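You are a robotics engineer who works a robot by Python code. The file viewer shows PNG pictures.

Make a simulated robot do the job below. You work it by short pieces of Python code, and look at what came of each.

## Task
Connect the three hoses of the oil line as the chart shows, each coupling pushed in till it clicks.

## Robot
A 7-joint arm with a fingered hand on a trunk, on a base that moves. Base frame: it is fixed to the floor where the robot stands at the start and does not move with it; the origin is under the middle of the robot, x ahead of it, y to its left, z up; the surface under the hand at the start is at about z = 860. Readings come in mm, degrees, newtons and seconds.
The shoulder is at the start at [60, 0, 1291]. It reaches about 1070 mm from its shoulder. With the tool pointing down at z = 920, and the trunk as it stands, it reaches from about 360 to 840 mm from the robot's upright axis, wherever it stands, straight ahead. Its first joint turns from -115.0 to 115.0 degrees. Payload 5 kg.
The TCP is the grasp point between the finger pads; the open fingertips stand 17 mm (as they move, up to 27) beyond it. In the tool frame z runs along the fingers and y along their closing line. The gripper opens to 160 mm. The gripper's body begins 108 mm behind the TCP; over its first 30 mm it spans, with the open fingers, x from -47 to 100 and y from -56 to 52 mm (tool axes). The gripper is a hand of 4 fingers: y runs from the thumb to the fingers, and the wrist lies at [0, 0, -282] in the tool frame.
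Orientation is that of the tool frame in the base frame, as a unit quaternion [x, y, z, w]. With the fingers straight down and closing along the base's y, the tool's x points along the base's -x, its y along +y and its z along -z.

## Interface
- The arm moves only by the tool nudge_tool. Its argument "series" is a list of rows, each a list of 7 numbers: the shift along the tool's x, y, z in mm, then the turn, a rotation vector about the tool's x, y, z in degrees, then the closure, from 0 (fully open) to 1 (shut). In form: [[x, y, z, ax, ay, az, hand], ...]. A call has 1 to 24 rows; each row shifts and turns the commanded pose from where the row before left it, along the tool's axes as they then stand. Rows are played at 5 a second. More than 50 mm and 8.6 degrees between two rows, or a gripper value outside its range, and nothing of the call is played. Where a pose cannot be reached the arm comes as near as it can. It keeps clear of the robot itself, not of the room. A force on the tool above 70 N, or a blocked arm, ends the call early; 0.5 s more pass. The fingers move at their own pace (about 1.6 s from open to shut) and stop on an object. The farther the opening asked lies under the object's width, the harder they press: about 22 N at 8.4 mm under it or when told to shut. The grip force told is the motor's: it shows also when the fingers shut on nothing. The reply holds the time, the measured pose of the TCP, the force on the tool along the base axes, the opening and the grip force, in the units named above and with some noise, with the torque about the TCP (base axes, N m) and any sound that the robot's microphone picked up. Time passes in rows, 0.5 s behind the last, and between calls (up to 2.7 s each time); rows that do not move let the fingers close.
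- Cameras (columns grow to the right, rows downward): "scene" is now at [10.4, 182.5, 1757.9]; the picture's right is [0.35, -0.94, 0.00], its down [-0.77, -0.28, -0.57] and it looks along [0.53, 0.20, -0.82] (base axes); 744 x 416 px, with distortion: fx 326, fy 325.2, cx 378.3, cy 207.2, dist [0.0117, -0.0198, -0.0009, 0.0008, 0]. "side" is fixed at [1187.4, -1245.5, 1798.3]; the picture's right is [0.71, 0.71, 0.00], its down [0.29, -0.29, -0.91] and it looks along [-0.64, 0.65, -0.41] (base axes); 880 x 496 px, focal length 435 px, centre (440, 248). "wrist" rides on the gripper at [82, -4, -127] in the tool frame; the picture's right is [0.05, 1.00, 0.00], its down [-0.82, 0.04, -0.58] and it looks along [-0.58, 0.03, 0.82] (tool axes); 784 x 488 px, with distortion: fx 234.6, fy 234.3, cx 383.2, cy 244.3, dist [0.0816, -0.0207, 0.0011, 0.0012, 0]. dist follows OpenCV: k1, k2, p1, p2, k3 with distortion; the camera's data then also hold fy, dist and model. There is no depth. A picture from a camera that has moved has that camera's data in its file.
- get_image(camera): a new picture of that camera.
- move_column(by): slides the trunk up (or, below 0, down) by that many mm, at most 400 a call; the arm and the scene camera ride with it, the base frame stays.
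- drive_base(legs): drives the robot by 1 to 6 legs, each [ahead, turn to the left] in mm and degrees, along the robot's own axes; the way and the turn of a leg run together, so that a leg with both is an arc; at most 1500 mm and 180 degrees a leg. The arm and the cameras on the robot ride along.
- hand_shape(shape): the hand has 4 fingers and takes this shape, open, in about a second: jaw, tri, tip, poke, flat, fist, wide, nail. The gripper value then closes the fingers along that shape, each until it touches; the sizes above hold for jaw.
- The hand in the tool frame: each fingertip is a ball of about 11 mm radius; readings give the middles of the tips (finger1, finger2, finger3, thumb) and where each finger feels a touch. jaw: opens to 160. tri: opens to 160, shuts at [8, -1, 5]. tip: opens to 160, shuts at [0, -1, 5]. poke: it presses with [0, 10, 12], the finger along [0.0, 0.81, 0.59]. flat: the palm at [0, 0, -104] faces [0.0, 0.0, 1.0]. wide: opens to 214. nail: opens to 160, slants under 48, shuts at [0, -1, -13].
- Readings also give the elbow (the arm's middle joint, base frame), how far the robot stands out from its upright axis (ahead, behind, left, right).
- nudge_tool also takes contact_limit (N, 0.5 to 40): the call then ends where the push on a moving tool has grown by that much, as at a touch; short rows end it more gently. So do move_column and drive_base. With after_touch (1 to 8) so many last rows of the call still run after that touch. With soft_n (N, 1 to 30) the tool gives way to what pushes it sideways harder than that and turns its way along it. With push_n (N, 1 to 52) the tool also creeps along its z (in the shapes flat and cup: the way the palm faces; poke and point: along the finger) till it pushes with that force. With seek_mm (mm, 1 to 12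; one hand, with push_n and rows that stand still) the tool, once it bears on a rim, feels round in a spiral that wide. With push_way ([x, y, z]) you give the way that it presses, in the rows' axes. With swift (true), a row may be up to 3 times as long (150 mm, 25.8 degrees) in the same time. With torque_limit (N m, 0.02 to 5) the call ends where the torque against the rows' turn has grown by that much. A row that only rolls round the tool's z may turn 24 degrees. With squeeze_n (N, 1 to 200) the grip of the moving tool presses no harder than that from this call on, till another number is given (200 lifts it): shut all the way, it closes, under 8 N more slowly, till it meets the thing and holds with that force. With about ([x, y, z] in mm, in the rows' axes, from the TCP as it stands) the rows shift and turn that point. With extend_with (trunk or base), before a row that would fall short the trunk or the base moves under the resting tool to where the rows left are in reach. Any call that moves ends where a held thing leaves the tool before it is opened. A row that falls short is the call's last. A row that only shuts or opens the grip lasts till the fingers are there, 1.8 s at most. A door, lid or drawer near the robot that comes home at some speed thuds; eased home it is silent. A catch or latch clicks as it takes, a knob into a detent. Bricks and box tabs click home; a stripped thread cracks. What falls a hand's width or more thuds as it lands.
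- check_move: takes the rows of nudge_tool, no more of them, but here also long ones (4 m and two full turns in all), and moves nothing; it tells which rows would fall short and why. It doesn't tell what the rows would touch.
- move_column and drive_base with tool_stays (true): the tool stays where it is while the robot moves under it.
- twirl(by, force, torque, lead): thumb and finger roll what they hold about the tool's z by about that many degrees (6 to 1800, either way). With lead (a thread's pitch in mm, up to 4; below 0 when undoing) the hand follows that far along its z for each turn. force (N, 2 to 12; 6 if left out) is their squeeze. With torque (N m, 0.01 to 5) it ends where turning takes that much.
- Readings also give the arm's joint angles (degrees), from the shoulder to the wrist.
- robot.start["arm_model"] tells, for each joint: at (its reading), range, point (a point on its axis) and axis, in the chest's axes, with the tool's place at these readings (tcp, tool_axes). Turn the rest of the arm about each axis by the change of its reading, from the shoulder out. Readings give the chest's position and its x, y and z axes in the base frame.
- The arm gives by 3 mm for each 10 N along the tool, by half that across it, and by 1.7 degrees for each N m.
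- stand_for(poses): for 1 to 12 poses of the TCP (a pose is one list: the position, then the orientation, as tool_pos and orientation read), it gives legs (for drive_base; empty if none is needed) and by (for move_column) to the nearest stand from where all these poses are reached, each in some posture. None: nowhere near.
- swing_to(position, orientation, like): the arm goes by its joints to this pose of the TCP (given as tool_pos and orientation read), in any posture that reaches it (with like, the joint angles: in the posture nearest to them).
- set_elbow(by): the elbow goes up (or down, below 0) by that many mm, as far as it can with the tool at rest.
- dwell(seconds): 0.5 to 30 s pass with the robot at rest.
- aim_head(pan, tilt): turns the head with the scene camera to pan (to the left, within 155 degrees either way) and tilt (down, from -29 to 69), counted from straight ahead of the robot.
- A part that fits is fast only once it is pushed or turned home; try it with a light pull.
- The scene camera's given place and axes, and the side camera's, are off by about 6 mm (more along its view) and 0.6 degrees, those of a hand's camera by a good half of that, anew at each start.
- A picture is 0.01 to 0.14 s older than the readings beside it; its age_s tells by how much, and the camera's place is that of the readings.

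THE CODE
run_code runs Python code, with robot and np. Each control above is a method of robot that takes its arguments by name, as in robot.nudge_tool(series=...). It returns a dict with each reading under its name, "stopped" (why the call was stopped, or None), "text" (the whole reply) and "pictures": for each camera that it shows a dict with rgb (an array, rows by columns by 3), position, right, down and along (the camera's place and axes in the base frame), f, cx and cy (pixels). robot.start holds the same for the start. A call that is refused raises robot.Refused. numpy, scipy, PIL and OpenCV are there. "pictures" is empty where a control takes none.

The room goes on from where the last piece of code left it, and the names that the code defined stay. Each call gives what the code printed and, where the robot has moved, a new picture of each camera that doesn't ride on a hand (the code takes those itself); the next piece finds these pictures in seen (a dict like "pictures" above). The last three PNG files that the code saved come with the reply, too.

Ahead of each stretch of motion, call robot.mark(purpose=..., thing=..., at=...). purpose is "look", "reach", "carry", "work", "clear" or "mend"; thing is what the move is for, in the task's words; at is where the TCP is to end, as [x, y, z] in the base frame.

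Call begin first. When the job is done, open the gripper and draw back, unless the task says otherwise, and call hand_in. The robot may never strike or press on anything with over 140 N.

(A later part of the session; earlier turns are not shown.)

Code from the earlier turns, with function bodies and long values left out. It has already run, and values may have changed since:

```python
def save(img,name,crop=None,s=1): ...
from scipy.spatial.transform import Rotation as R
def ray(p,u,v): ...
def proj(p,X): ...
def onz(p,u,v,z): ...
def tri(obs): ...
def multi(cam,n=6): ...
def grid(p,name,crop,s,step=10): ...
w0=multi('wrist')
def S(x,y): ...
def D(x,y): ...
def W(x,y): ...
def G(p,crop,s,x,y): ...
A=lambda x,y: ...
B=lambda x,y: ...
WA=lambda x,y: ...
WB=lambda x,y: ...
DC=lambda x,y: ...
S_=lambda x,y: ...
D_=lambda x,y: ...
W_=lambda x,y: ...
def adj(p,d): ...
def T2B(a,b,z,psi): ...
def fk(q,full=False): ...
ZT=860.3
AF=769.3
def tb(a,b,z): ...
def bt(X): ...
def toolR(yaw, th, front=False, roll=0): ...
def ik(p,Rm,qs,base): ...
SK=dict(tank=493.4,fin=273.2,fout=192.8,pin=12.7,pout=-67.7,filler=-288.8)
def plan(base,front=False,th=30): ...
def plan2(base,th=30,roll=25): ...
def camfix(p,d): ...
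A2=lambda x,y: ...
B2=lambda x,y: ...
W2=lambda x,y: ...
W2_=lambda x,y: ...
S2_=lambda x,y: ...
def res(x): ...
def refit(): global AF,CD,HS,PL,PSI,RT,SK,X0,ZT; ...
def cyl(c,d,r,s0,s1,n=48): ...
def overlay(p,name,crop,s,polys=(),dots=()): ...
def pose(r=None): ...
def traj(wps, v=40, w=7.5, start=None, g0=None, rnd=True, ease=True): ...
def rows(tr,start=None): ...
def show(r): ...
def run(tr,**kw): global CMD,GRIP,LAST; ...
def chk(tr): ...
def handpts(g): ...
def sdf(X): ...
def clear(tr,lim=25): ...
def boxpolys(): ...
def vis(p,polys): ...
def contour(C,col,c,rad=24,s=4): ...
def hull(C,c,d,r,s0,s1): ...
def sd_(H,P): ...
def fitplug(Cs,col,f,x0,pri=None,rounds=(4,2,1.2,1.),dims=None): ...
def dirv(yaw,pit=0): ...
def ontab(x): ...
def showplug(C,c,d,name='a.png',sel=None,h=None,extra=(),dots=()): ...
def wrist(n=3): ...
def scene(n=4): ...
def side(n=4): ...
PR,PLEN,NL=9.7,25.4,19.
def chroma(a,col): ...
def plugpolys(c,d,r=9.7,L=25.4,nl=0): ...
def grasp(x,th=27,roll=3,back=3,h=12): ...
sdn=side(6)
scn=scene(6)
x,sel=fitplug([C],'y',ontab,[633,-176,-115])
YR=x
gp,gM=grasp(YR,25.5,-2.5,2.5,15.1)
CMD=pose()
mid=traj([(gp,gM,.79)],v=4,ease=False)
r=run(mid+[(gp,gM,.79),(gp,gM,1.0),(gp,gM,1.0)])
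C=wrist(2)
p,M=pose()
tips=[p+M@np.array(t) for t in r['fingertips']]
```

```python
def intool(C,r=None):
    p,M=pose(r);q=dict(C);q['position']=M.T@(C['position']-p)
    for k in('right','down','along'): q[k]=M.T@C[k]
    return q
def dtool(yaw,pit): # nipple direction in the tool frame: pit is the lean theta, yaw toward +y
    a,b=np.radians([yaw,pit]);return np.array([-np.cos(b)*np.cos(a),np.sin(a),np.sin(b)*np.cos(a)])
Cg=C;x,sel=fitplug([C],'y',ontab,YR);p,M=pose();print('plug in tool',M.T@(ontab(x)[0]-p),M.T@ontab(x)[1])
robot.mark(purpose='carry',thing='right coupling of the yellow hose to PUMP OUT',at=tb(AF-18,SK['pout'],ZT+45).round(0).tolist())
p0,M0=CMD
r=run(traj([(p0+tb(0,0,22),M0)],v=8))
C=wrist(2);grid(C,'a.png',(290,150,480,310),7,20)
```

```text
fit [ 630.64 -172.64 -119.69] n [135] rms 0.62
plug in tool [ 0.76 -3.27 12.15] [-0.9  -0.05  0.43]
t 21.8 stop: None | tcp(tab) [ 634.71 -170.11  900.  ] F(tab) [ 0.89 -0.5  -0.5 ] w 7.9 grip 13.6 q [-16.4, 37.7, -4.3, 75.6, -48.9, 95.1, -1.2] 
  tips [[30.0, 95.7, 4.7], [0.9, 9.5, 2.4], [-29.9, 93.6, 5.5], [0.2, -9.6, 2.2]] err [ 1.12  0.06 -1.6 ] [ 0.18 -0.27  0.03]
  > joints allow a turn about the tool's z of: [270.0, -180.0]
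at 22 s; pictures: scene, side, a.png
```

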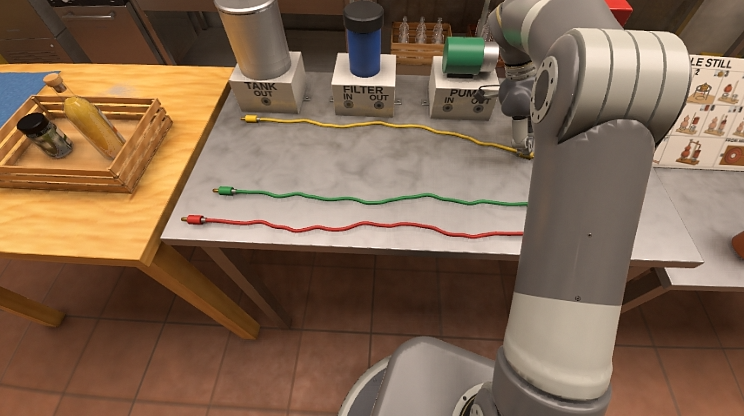

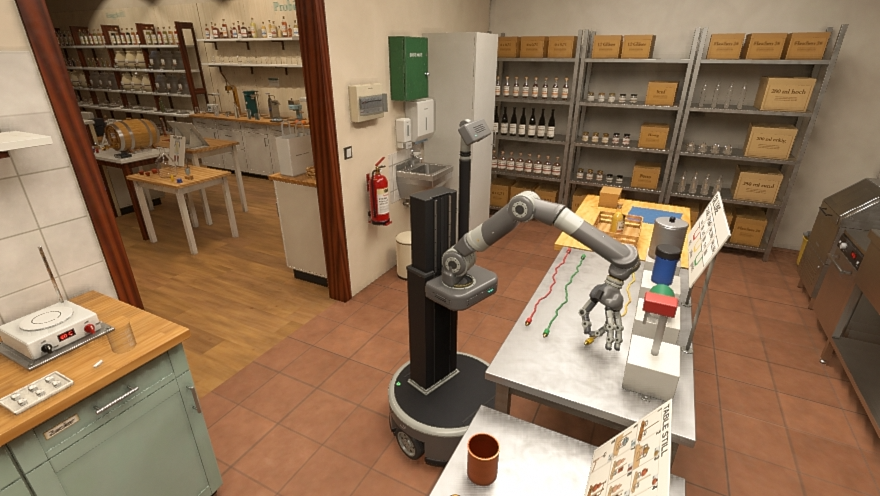

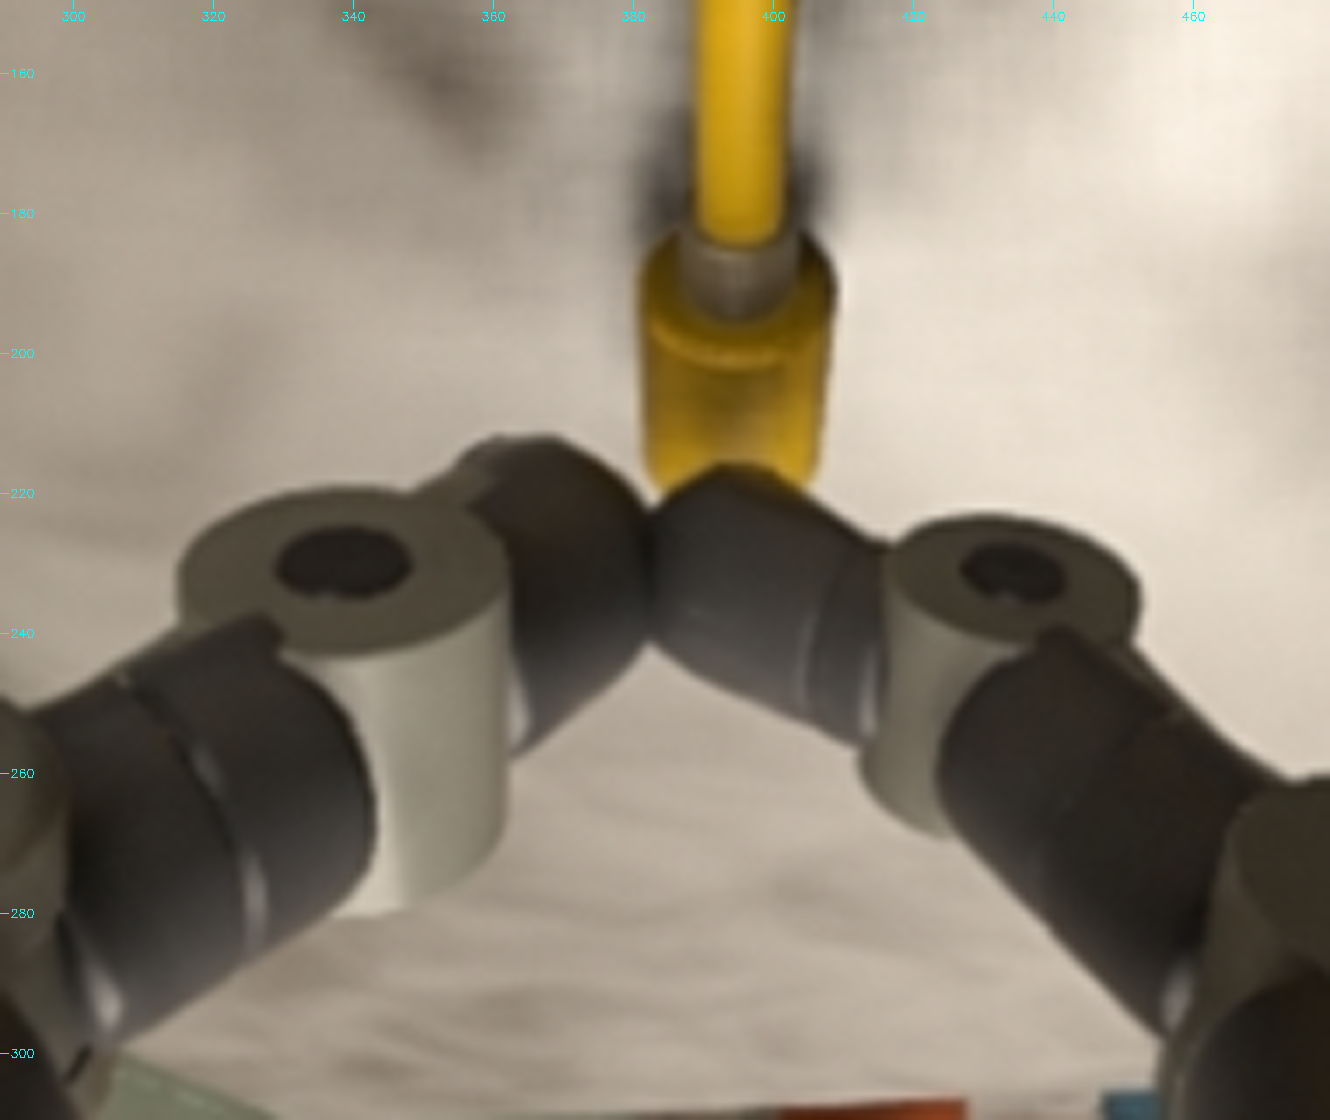

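```python
C=wrist(2);g=bt(onz(C,395,203,ZT+PR));x,sel=fitplug([C],'y',ontab,[g[0],g[1],-117]);YR=x
robot.mark(purpose='mend',thing='take the yellow hose coupling anew with the nails',at=tb(x[0],x[1],ZT+8).round(0).tolist())
r=robot.hand_shape(shape='nail');LAST=r;GRIP=0.;show(r)
gp,gM=grasp(YR,20,0,2.5,26)
tr=traj([(gp,gM,.8)],v=2,w=.8,ease=False);print(len(tr));clear(tr,12)
r=run(tr+[tr[-1]]*2)
C=wrist(2);grid(C,'a.png',(290,150,480,310),7,20)
sdn=side(6);grid(sdn,'b.png',(560,290,640,360),14)
```

```text
fit [ 639.58 -174.59 -115.01] n [135] rms 0.78
t 22.9 stop: None | tcp(tab) [ 634.61 -170.08  899.8 ] F(tab) [-0.1   0.03  0.3 ] w 160.1 grip 0.0 q [-16.4, 37.8, -4.3, 75.6, -49.0, 95.1, -1.2] 
  tips [[30.0, 123.8, -15.2], [-0.5, 86.0, 7.9], [-29.7, 124.5, -15.2], [-0.4, -83.8, 7.4]] err [ 1.02  0.09 -1.8 ] [-0.03 -0.16  0.1 ]
9
{'fillerbox': (4.6, 0, [30.0, 125.0, -15.0])}
t 25.6 stop: None | tcp(tab) [ 642.93 -170.36  889.4 ] F(tab) [-0.28 -0.22  0.  ] w 42.2 grip 10.2 q [-13.4, 35.7, -2.1, 79.1, -43.6, 86.7, 0.3] 
  tips [[30.0, 123.8, -15.2], [-0.4, 26.5, -12.3], [-29.7, 124.5, -15.2], [0.3, -32.0, -14.8]] err [ 1.57  0.41 -1.29] [ 0.1   0.19 -0.28]
  > mean force: [0.19, -0.08, 0.07]
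  > joints allow a turn about the tool's z of: [270.0, -180.0]
at 26 s; pictures: scene, side, a.png, b.png
```

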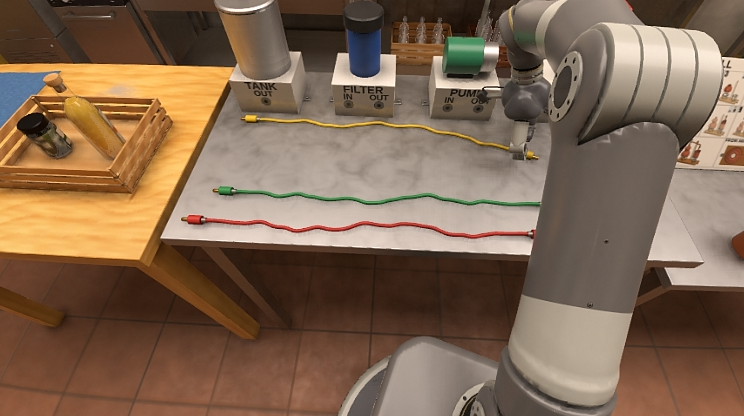

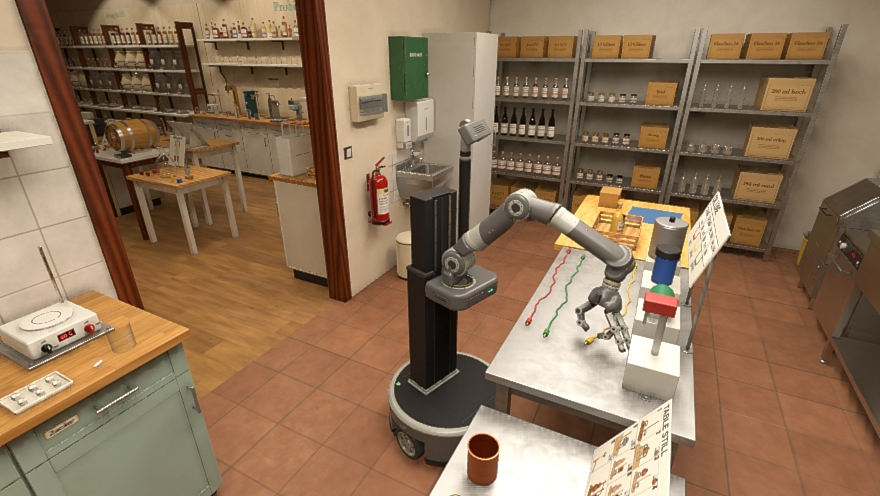

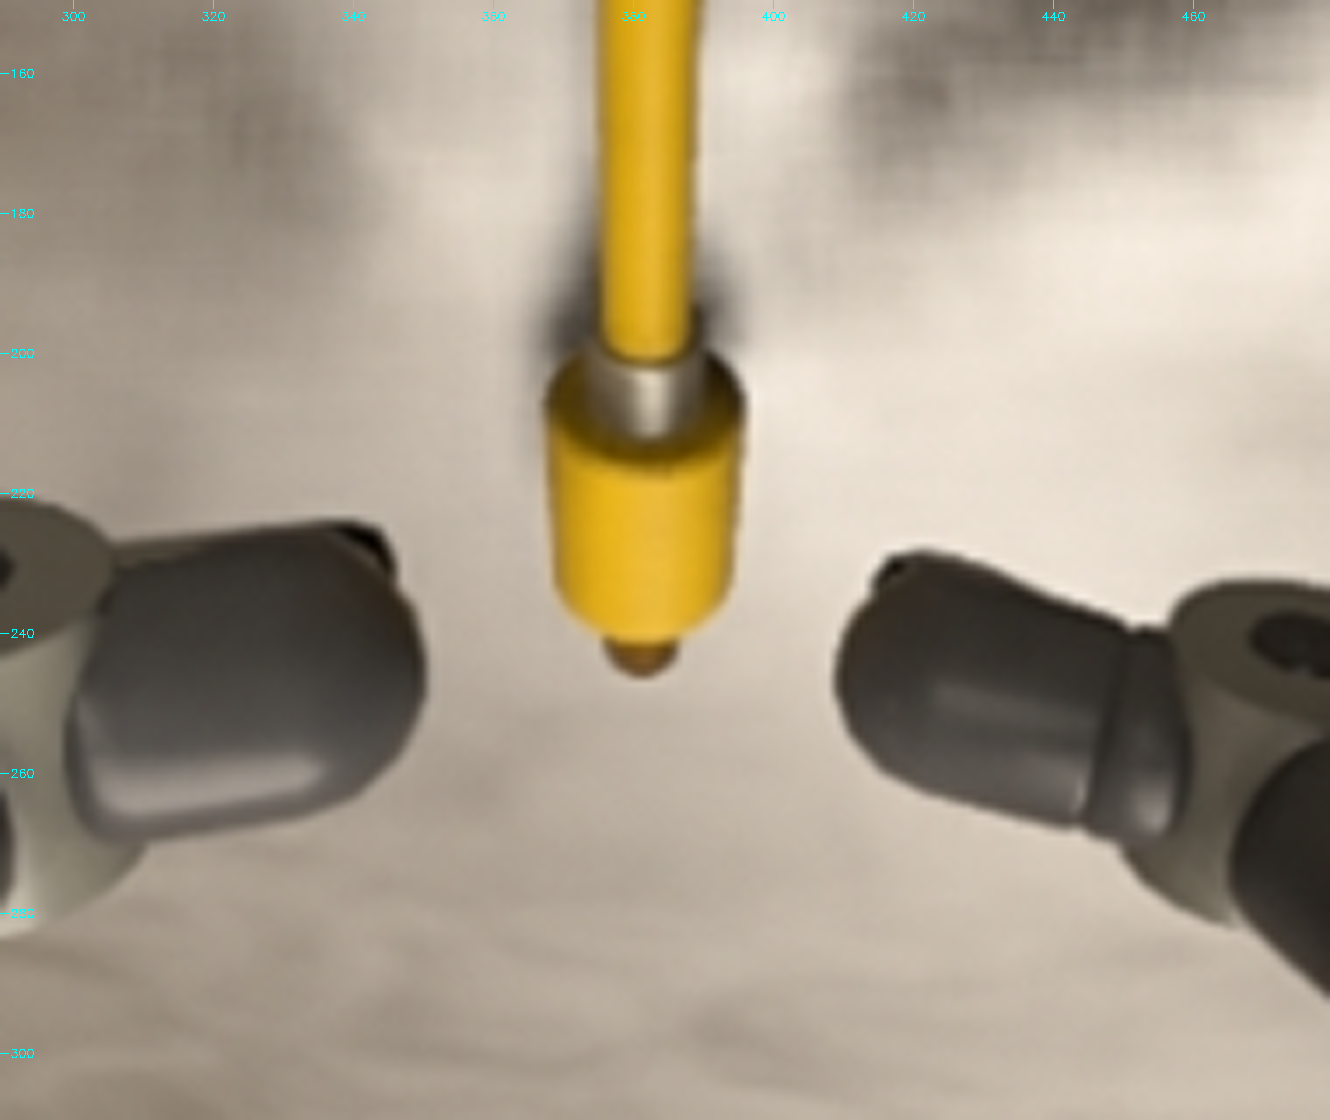

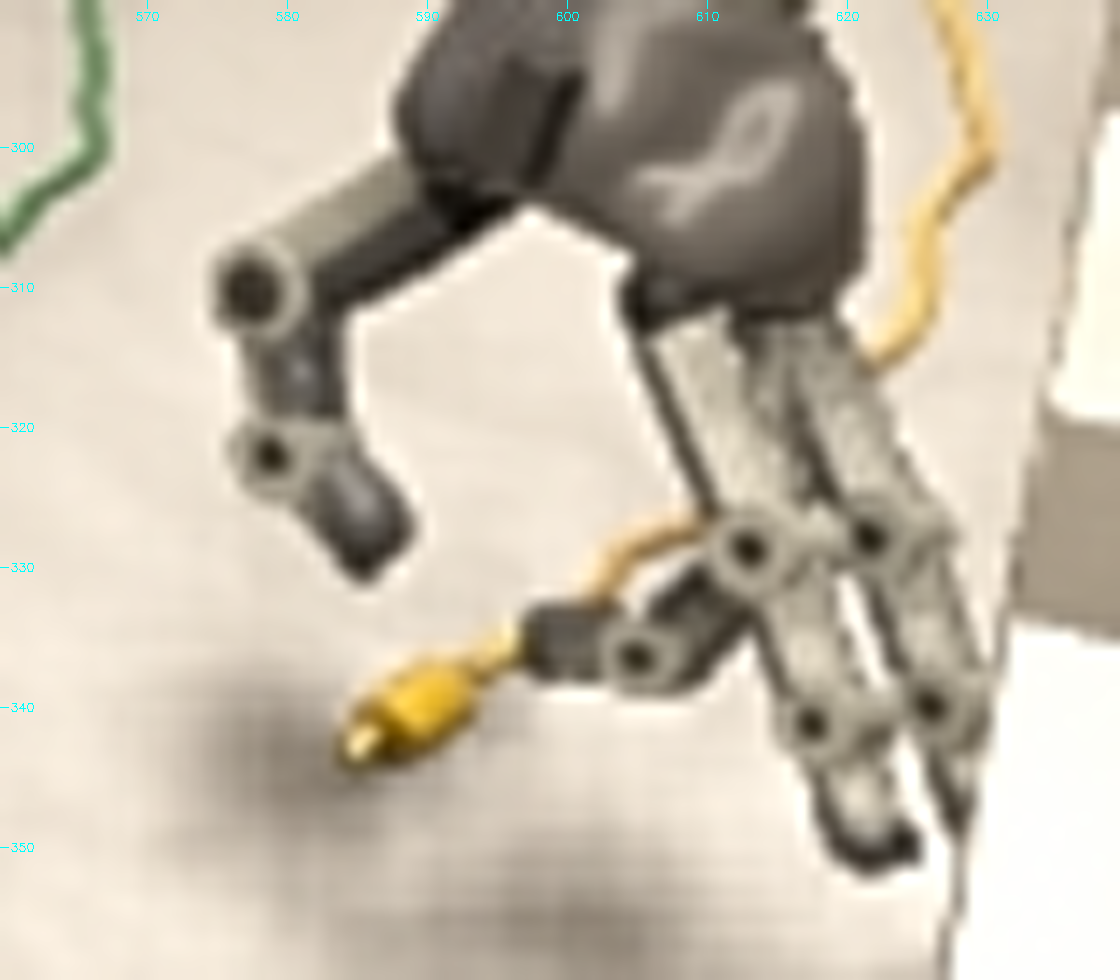

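```python
DEFL=0.
def handpts(g):
    op=160*(1-g);op=max(op,17);S=[]
    def chain(J,rs):
        for i in range(len(J)-1):
            for s in np.linspace(0,1,5): S.append(np.r_[np.array(J[i])*(1-s)+np.array(J[i+1])*s,rs[i]*(1-s)+rs[i+1]*s])
    k=DEFL
    for x in(-30,30): chain([(x,35,-106),(x,77-5*k,-63+4*k),(x,106-19*k,-34+13*k),(x,124.8-31*k,-15.2+20.5*k)],[15,17,14,11])
    f=np.clip((70-op)/22,0,1)
    for sg,zt,rr in((1,6.3-18.6*f,10.7),(-1,4-18.8*f,12.7)):
        sl=np.radians(np.interp(op,[0,48,70,160],[65,63,40,0]))
        yt=op/2+rr;B_=np.array([35,-106.]);Dj=np.array([yt+25*np.sin(sl),zt-25*np.cos(sl)]);dd=np.linalg.norm(Dj-B_);l1,l2=60,42.5
        a=(l1*l1-l2*l2+dd*dd)/(2*dd);h=np.sqrt(max(l1*l1-a*a,0));e=(Dj-B_)/dd;K=B_+a*e+h*np.array([e[1],-e[0]])
        chain([(0,sg*B_[0],B_[1]),(0,sg*K[0],K[1]),(0,sg*Dj[0],Dj[1]),(0,sg*yt,zt)],[16,17,14,rr])
    for x in(-22,22):
        for y in(-30,28): S.append([x,y,-128,26])
    S+= [[82,-4,-132,20],[0,0,-180,42],[0,0,-230,50],[0,0,-282,60]]
    return np.array(S,float)
C=wrist(2);x,sel=fitplug([C],'y',ontab,YR);YR=x
p,M=pose();H=handpts(.8)
overlay(C,'a.png',(0,0,784,488),2,[],[p+M@h[:3] for h in H[:60:5]]+[p+M@h[:3] for h in H[4:60:5]])
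PIN=np.array([0,0,-13.5])
gp,gM=grasp(YR,20,3.5,6,14);print(bt(gp));clear([(gp,gM,.8)])
for th,ro in((20,25),(20,35),(0,40),(10,40)):
  for DEFL in(0,.5,1):
    print(th,ro,DEFL,end=' ');M=toolR(0,th,roll=ro);clear([(tb(AF-20,SK['pout'],ZT+HS)-M@[0,0,-8],M,.9)],15)
DEFL=0
```

```text
fit [ 637.54 -178.01 -112.95] n [178] rms 0.46
[ 638.79 -177.04  861.33]
{'table': (0.8, 0, [0.0, -29.0, -15.0]), 'fillerbox': (5.6, 0, [30.0, 125.0, -15.0])}
20 25 0 {'pumpbox': (-1.4, 0, [-30.0, 125.0, -15.0]), 'pump': (9.1, 0, [-30.0, 125.0, -15.0])}
20 25 0.5 {'pumpbox': (-16.7, 0, [-30.0, 109.0, -5.0]), 'pump': (4.9, 0, [-30.0, 109.0, -5.0])}
20 25 1 {'pumpbox': (-23.7, 0, [-30.0, 94.0, 5.0]), 'pump': (5.7, 0, [-30.0, 90.0, -8.0])}
20 35 0 {'table': (11.9, 0, [0.0, -44.0, -26.0]), 'pumpbox': (9.6, 0, [0.0, -21.0, -15.0]), 'pump': (8.3, 0, [-30.0, 125.0, -15.0])}
20 35 0.5 {'table': (11.9, 0, [0.0, -44.0, -26.0]), 'pumpbox': (-0.8, 0, [-30.0, 109.0, -5.0]), 'pump': (4.8, 0, [-30.0, 109.0, -5.0])}
20 35 1 {'table': (11.9, 0, [0.0, -44.0, -26.0]), 'pumpbox': (-17.6, 0, [-30.0, 94.0, 5.0]), 'pump': (1.5, 0, [-30.0, 94.0, 5.0])}
0 40 0 {'table': (8.8, 0, [0.0, -44.0, -26.0]), 'pumpbox': (4.5, 0, [0.0, 55.0, -40.0]), 'pump': (-2.0, 0, [-30.0, 77.0, -63.0]), 'fillerhead': (-31.4, 0, [0.0, 0.0, -282.0])}
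0 40 0.5 {'table': (8.8, 0, [0.0, -44.0, -26.0]), 'pumpbox': (-1.7, 0, [-30.0, 109.0, -5.0]), 'pump': (-2.0, 0, [-30.0, 74.0, -61.0]), 'fillerhead': (-31.4, 0, [0.0, 0.0, -282.0])}
0 40 1 {'table': (8.8, 0, [0.0, -44.0, -26.0]), 'pumpbox': (-19.5, 0, [-30.0, 94.0, 5.0]), 'pump': (-2.0, 0, [-30.0, 72.0, -59.0]), 'fillerhead': (-31.4, 0, [0.0, 0.0, -282.0])}
10 40 0 {'table': (8.6, 0, [0.0, -44.0, -26.0]), 'pumpbox': (8.5, 0, [0.0, -21.0, -15.0]), 'pump': (5.7, 0, [-30.0, 125.0, -15.0]), 'fillerhead': (14.4, 0, [0.0, 0.0, -282.0])}
10 40 0.5 {'table': (8.6, 0, [0.0, -44.0, -26.0]), 'pumpbox': (2.4, 0, [-30.0, 109.0, -5.0]), 'pump': (3.9, 0, [-30.0, 109.0, -5.0]), 'fillerhead': (14.4, 0, [0.0, 0.0, -282.0])}
10 40 1 {'table': (8.6, 0, [0.0, -44.0, -26.0]), 'pumpbox': (-15.3, 0, [-30.0, 94.0, 5.0]), 'pump': (2.2, 0, [-30.0, 94.0, 5.0]), 'fillerhead': (14.4, 0, [0.0, 0.0, -282.0])}
at 26 s; pictures: a.png
```

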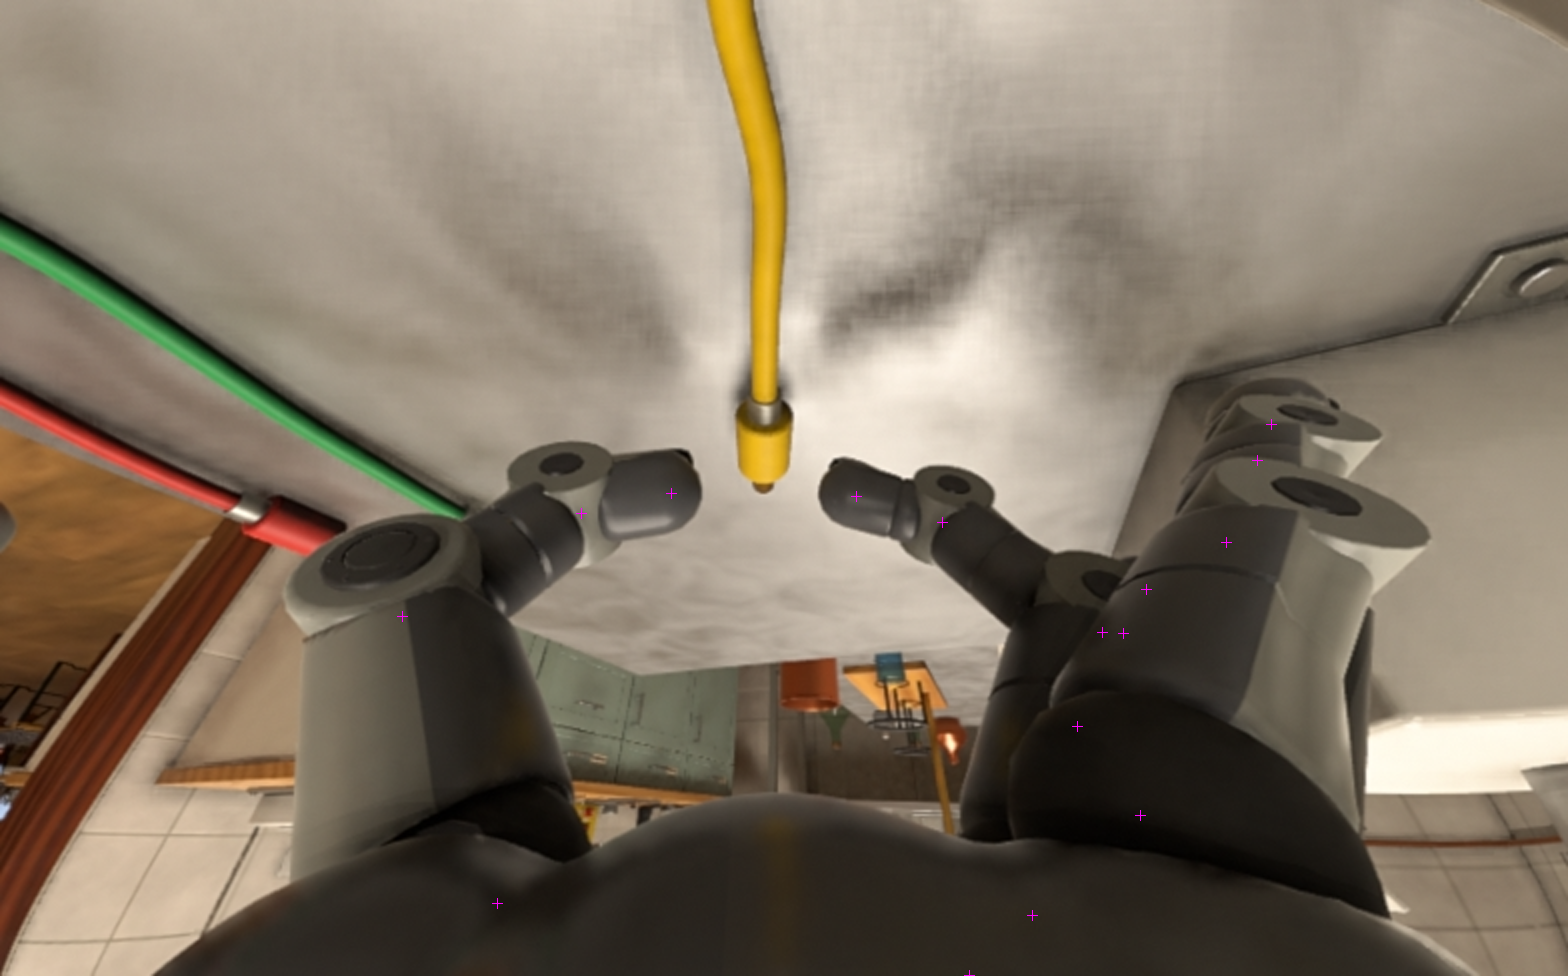

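```python
gp,gM=grasp(YR,20,3.5,5,14);CMD=pose()
r=run(traj([(gp+[0,0,4],gM)],v=12))
print(bt(gp))
r=run(traj([(CMD[0]-[0,0,7],gM)],v=1.5,ease=False),contact_limit=2.5)
p,M=pose();print([bt(p+M@np.array(t)) for t in r['fingertips']])
C=wrist(2);grid(C,'a.png',(290,150,480,310),7,20)
```

```text
t 26.9 stop: None | tcp(tab) [ 638.06 -178.56  864.1 ] F(tab) [-0.73  0.34 -0.3 ] w 32.3 grip 0.0 q [-13.3, 33.7, -1.9, 86.5, -42.5, 75.4, 6.4] 
  tips [[29.5, 125.0, -15.0], [0.2, 26.2, -11.6], [-30.1, 123.4, -14.4], [-0.3, -29.3, -14.3]] err [-0.35 -0.6  -1.23] [-0.08 -0.04 -0.21]
  > joints allow a turn about the tool's z of: [270.0, -190.0]
[ 638.4  -177.96  861.33]
t 28.3 stop: stopped in row 4: the force on the tool changed by as much as was asked; the commanded pose now lies on the row's line, as far along as the tool got | tcp(tab) [ 638.26 -176.31  862.3 ] F(tab) [ 0.82 -0.37  0.8 ] w 32.3 grip 0.0 q [-13.3, 33.8, -1.9, 86.7, -42.4, 75.2, 6.6] 
  tips [[29.5, 125.0, -15.0], [0.2, 26.2, -11.6], [-30.1, 123.4, -14.4], [-0.3, -29.3, -14.3]] err [-0.14  1.65  3.97] [ 0.01 -0.11 -0.11]
  > touch: [-, -, -, [7.6, -30.0, -2.5]]
  > joints allow a turn about the tool's z of: [270.0, -190.0]
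  > stopped in row 4: the force on the tool changed by as much as was asked; the commanded pose now lies on the row's line, as far along as the tool got
[array([ 765.68, -194.85,  874.17]), array([ 663.32, -182.47,  874.76]), array([ 741.05, -245.46,  893.83]), array([ 612.38, -160.29,  873.97])]
at 28 s; pictures: scene, side, a.png
```

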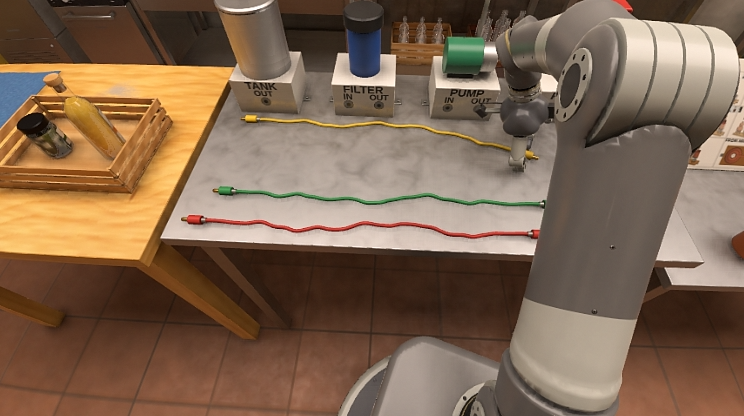

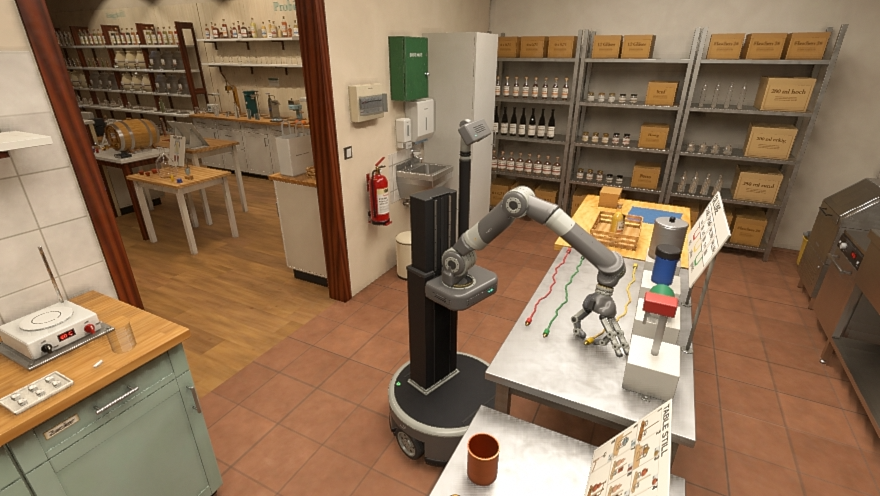

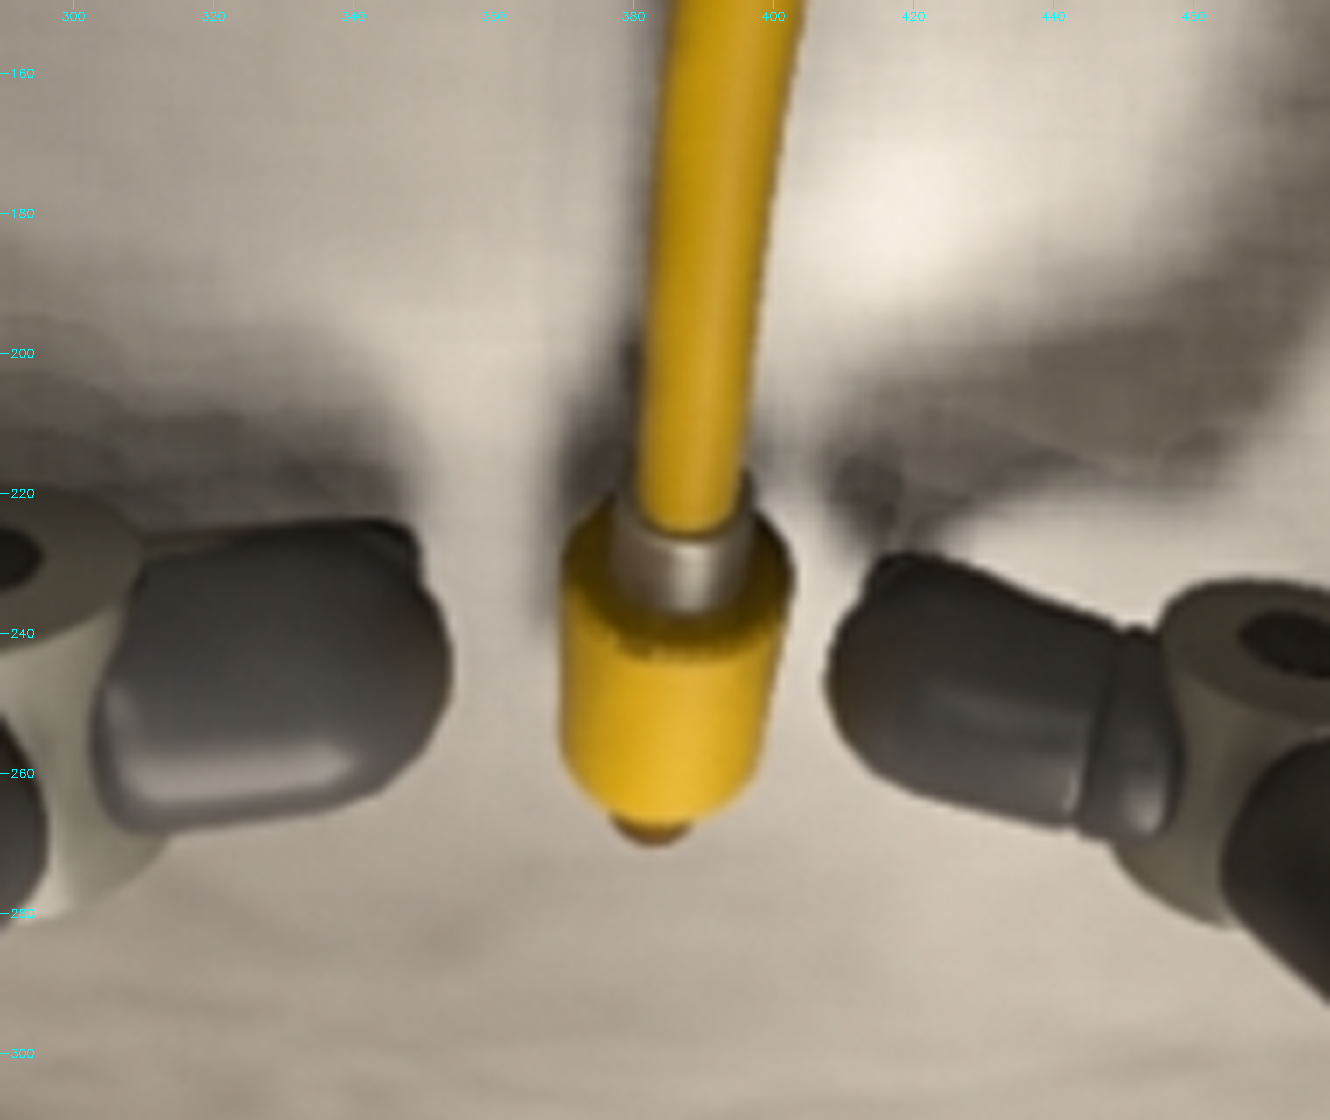

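```python
def down_tool(M): return [float(v) for v in M.T@np.array([0,0,-1.])]
def inhand(col,x0,C=None,name='a.png'):
    C=C or wrist(3);T=intool(C)
    f=lambda x:(np.array(x[:3]),dtool(x[3],x[4]))
    x0=np.array(x0,float)
    x,sel=fitplug([T],col,f,x0,pri=lambda x:(x-x0)/np.array([4,4,4,20,30]))
    showplug(T,*f(x),name,sel[0],h=70,dots=[np.array(LAST['fingertips'][1]),np.array(LAST['fingertips'][3])]);return x
p,M=CMD
r=run([(p,M,1.0)]*3,squeeze_n=5,push_n=3,push_way=down_tool(M))
p,M=pose();print([bt(p+M@np.array(t)) for t in r['fingertips']])
C=wrist(2);grid(C,'b.png',(290,150,480,310),7,20)
x,sel=fitplug([C],'y',ontab,YR);print('plug in tool',M.T@(ontab(x)[0]-p),M.T@ontab(x)[1])
```

```text
t 30.6 stop: None | tcp(tab) [ 638.49 -176.6   862.3 ] F(tab) [1.42 0.48 4.2 ] w 14.4 grip 5.7 q [-13.3, 33.4, -1.8, 87.4, -42.3, 73.9, 7.7] 
  tips [[30.2, 116.0, -7.4], [0.1, 15.4, -12.7], [-29.9, 101.0, 1.3], [-0.5, -22.4, -14.0]] err [ 0.22 -0.28  0.  ] [ 0.11 -0.82  0.06]
  > mean force: [1.47, 0.29, 3.16]
  > touch: [[33.4, 115.3, -0.2], [1.3, 7.0, -12.2], -, [-0.2, -10.8, -13.6]]
  > joints allow a turn about the tool's z of: [270.0, -190.0]
[array([ 757.26, -193.44,  867.97]), array([ 653.49, -178.19,  875.37]), array([ 719.38, -241.99,  878.95]), array([ 618.65, -163.53,  873.88])]
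fit [ 635.8  -176.72 -113.77] n [194] rms 0.67
plug in tool [-3.66 -1.85 -6.72] [-0.94 -0.01  0.34]
at 31 s; pictures: scene, side, b.png
```

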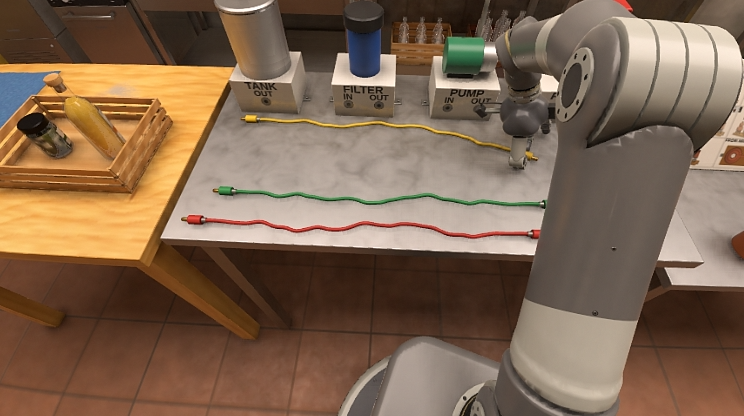

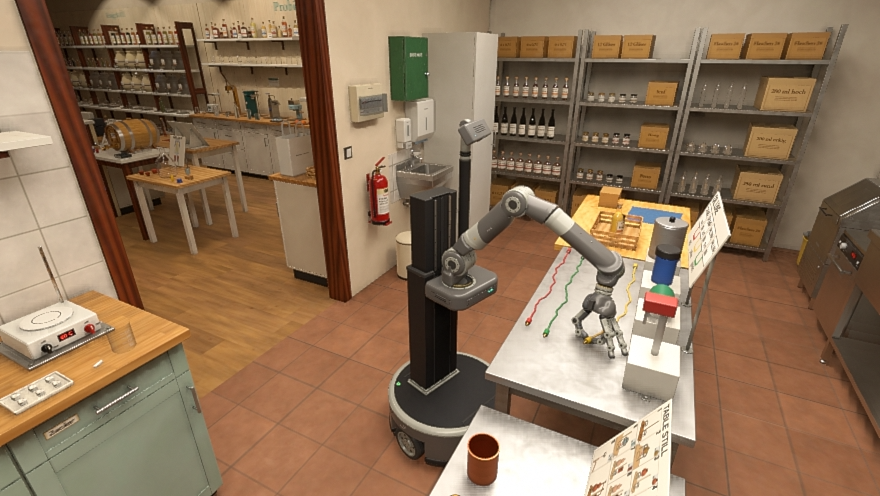

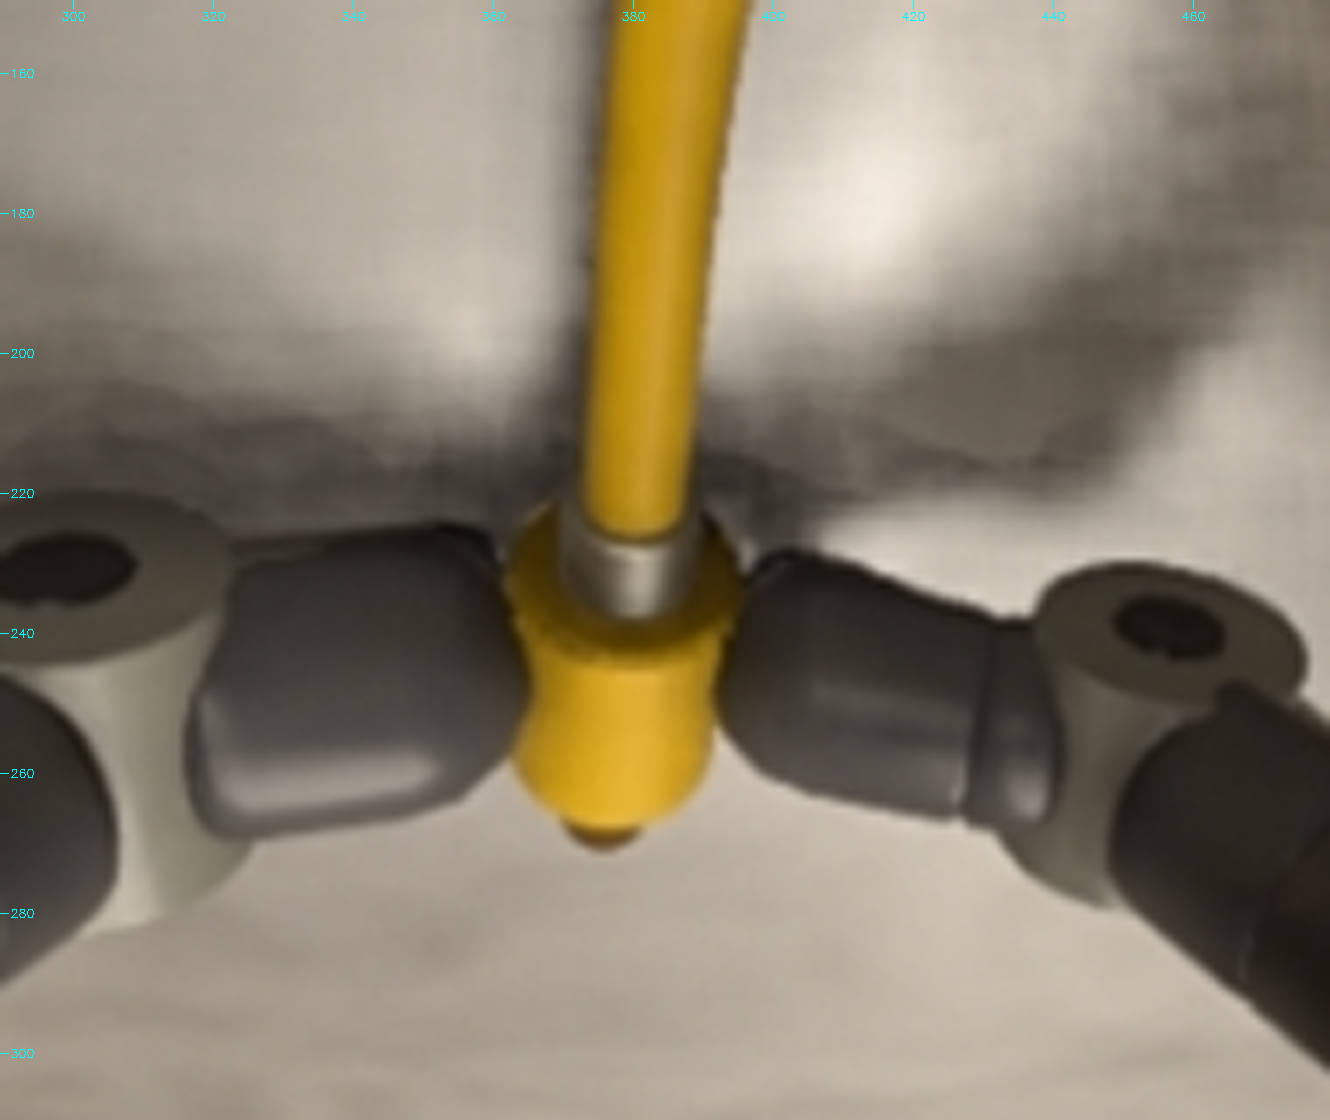

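```python
robot.mark(purpose='carry',thing='right coupling of the yellow hose to PUMP OUT',at=tb(AF-18,SK['pout'],ZT+32).round(0).tolist())
p0,M0=CMD
r=run(traj([(p0+tb(-6,0,34),M0)],v=8))
C=wrist(2);grid(C,'b.png',(290,150,480,310),7,20)
IH=inhand('y',[-3.7,-1.9,-6.7,0,20],C)
```

```text
t 32.1 stop: None | tcp(tab) [ 632.72 -179.14  894.3 ] F(tab) [-0.1   0.03  0.1 ] w 14.4 grip 4.8 q [-13.2, 30.8, -2.0, 86.5, -42.9, 78.3, 3.5] 
  tips [[30.0, 109.1, -2.4], [0.1, 15.4, -12.7], [-29.9, 100.1, 2.3], [-0.5, -22.4, -14.0]] err [ 0.23 -2.54 -2.  ] [0.03 0.74 0.45]
  > touch: [-, [0.1, 6.4, -12.1], -, [-0.5, -11.0, -13.2]]
  > joints allow a turn about the tool's z of: [280.0, -180.0]
fit [ -0.58  -4.64 -10.27  -1.61  25.56] n [175] rms 0.59
at 32 s; pictures: scene, side, b.png, a.png
```

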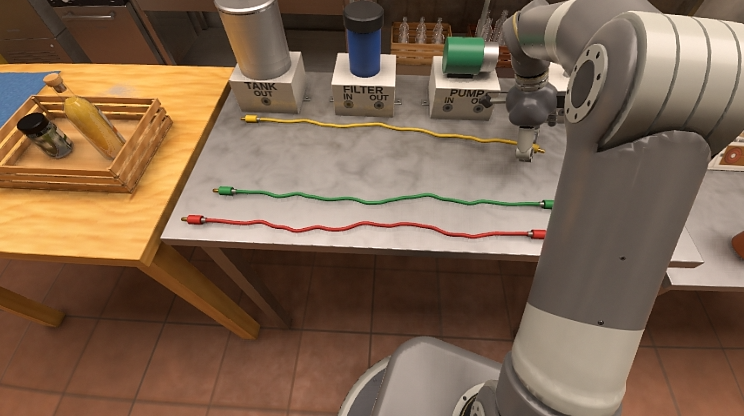

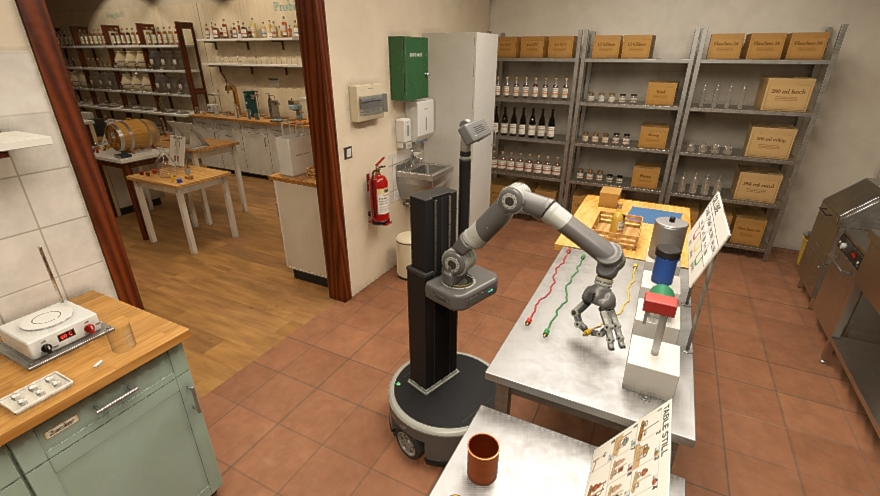

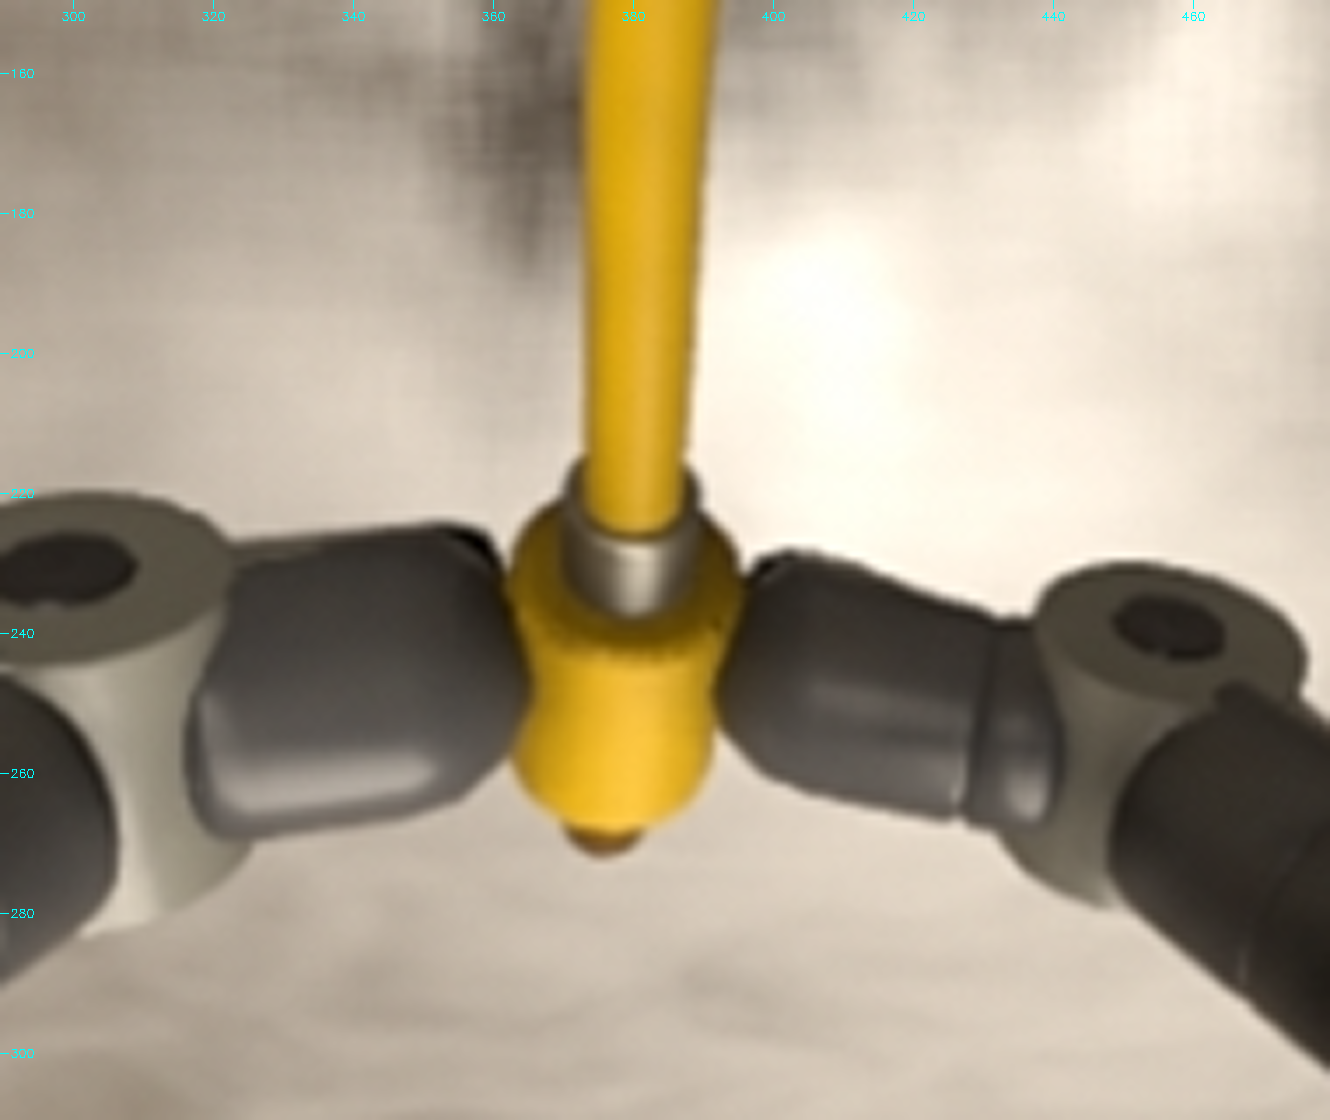

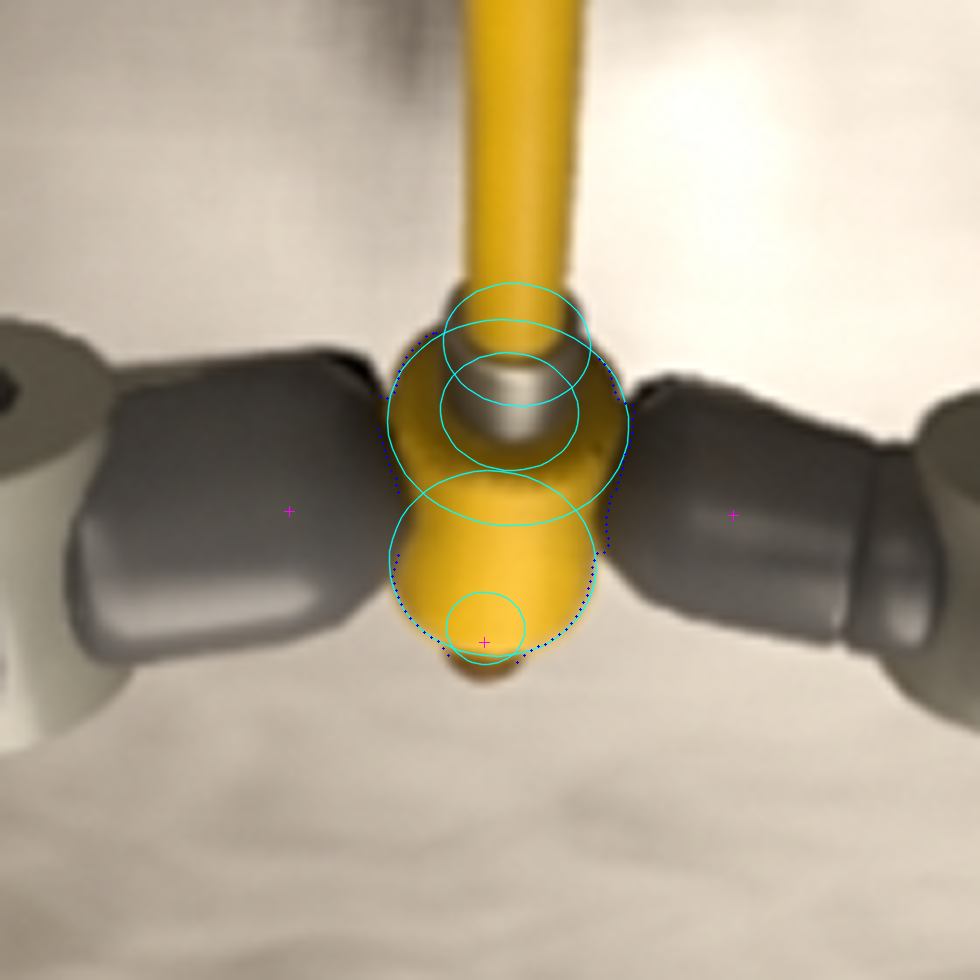

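```python
TC0=intool(w0,robot.start);TCM=np.stack([TC0['right'],TC0['down'],TC0['along']],1);print(TC0['position'],TCM.T)
TCam=camfix(TC0,CD[2])
def toolpose(C):
    Mc=np.stack([C['right'],C['down'],C['along']],1);Mt=np.stack([TCam['right'],TCam['down'],TCam['along']],1)
    M=Mc@Mt.T;return C['position']-M@TCam['position'],M
def intool(C,r=None):
    q=dict(TCam);q['rgb']=C['rgb'];return q
C=wrist(3);print(bt(toolpose(C)[0]),bt(pose()[0]))
T=intool(C);grid(T,'a.png',(100,170,420,440),4,20);grid(T,'b.png',(400,140,720,400),4,20)
sdn=side(6);grid(sdn,'c.png',(560,280,660,360),12)
```

```text
[  80.6    -2.34 -127.7 ] [[ 0.05  1.   -0.  ]
 [-0.82  0.04 -0.58]
 [-0.58  0.03  0.82]]
[ 630.57 -176.48  893.84] [ 632.72 -179.14  894.3 ]
at 32 s; pictures: a.png, b.png, c.png
```

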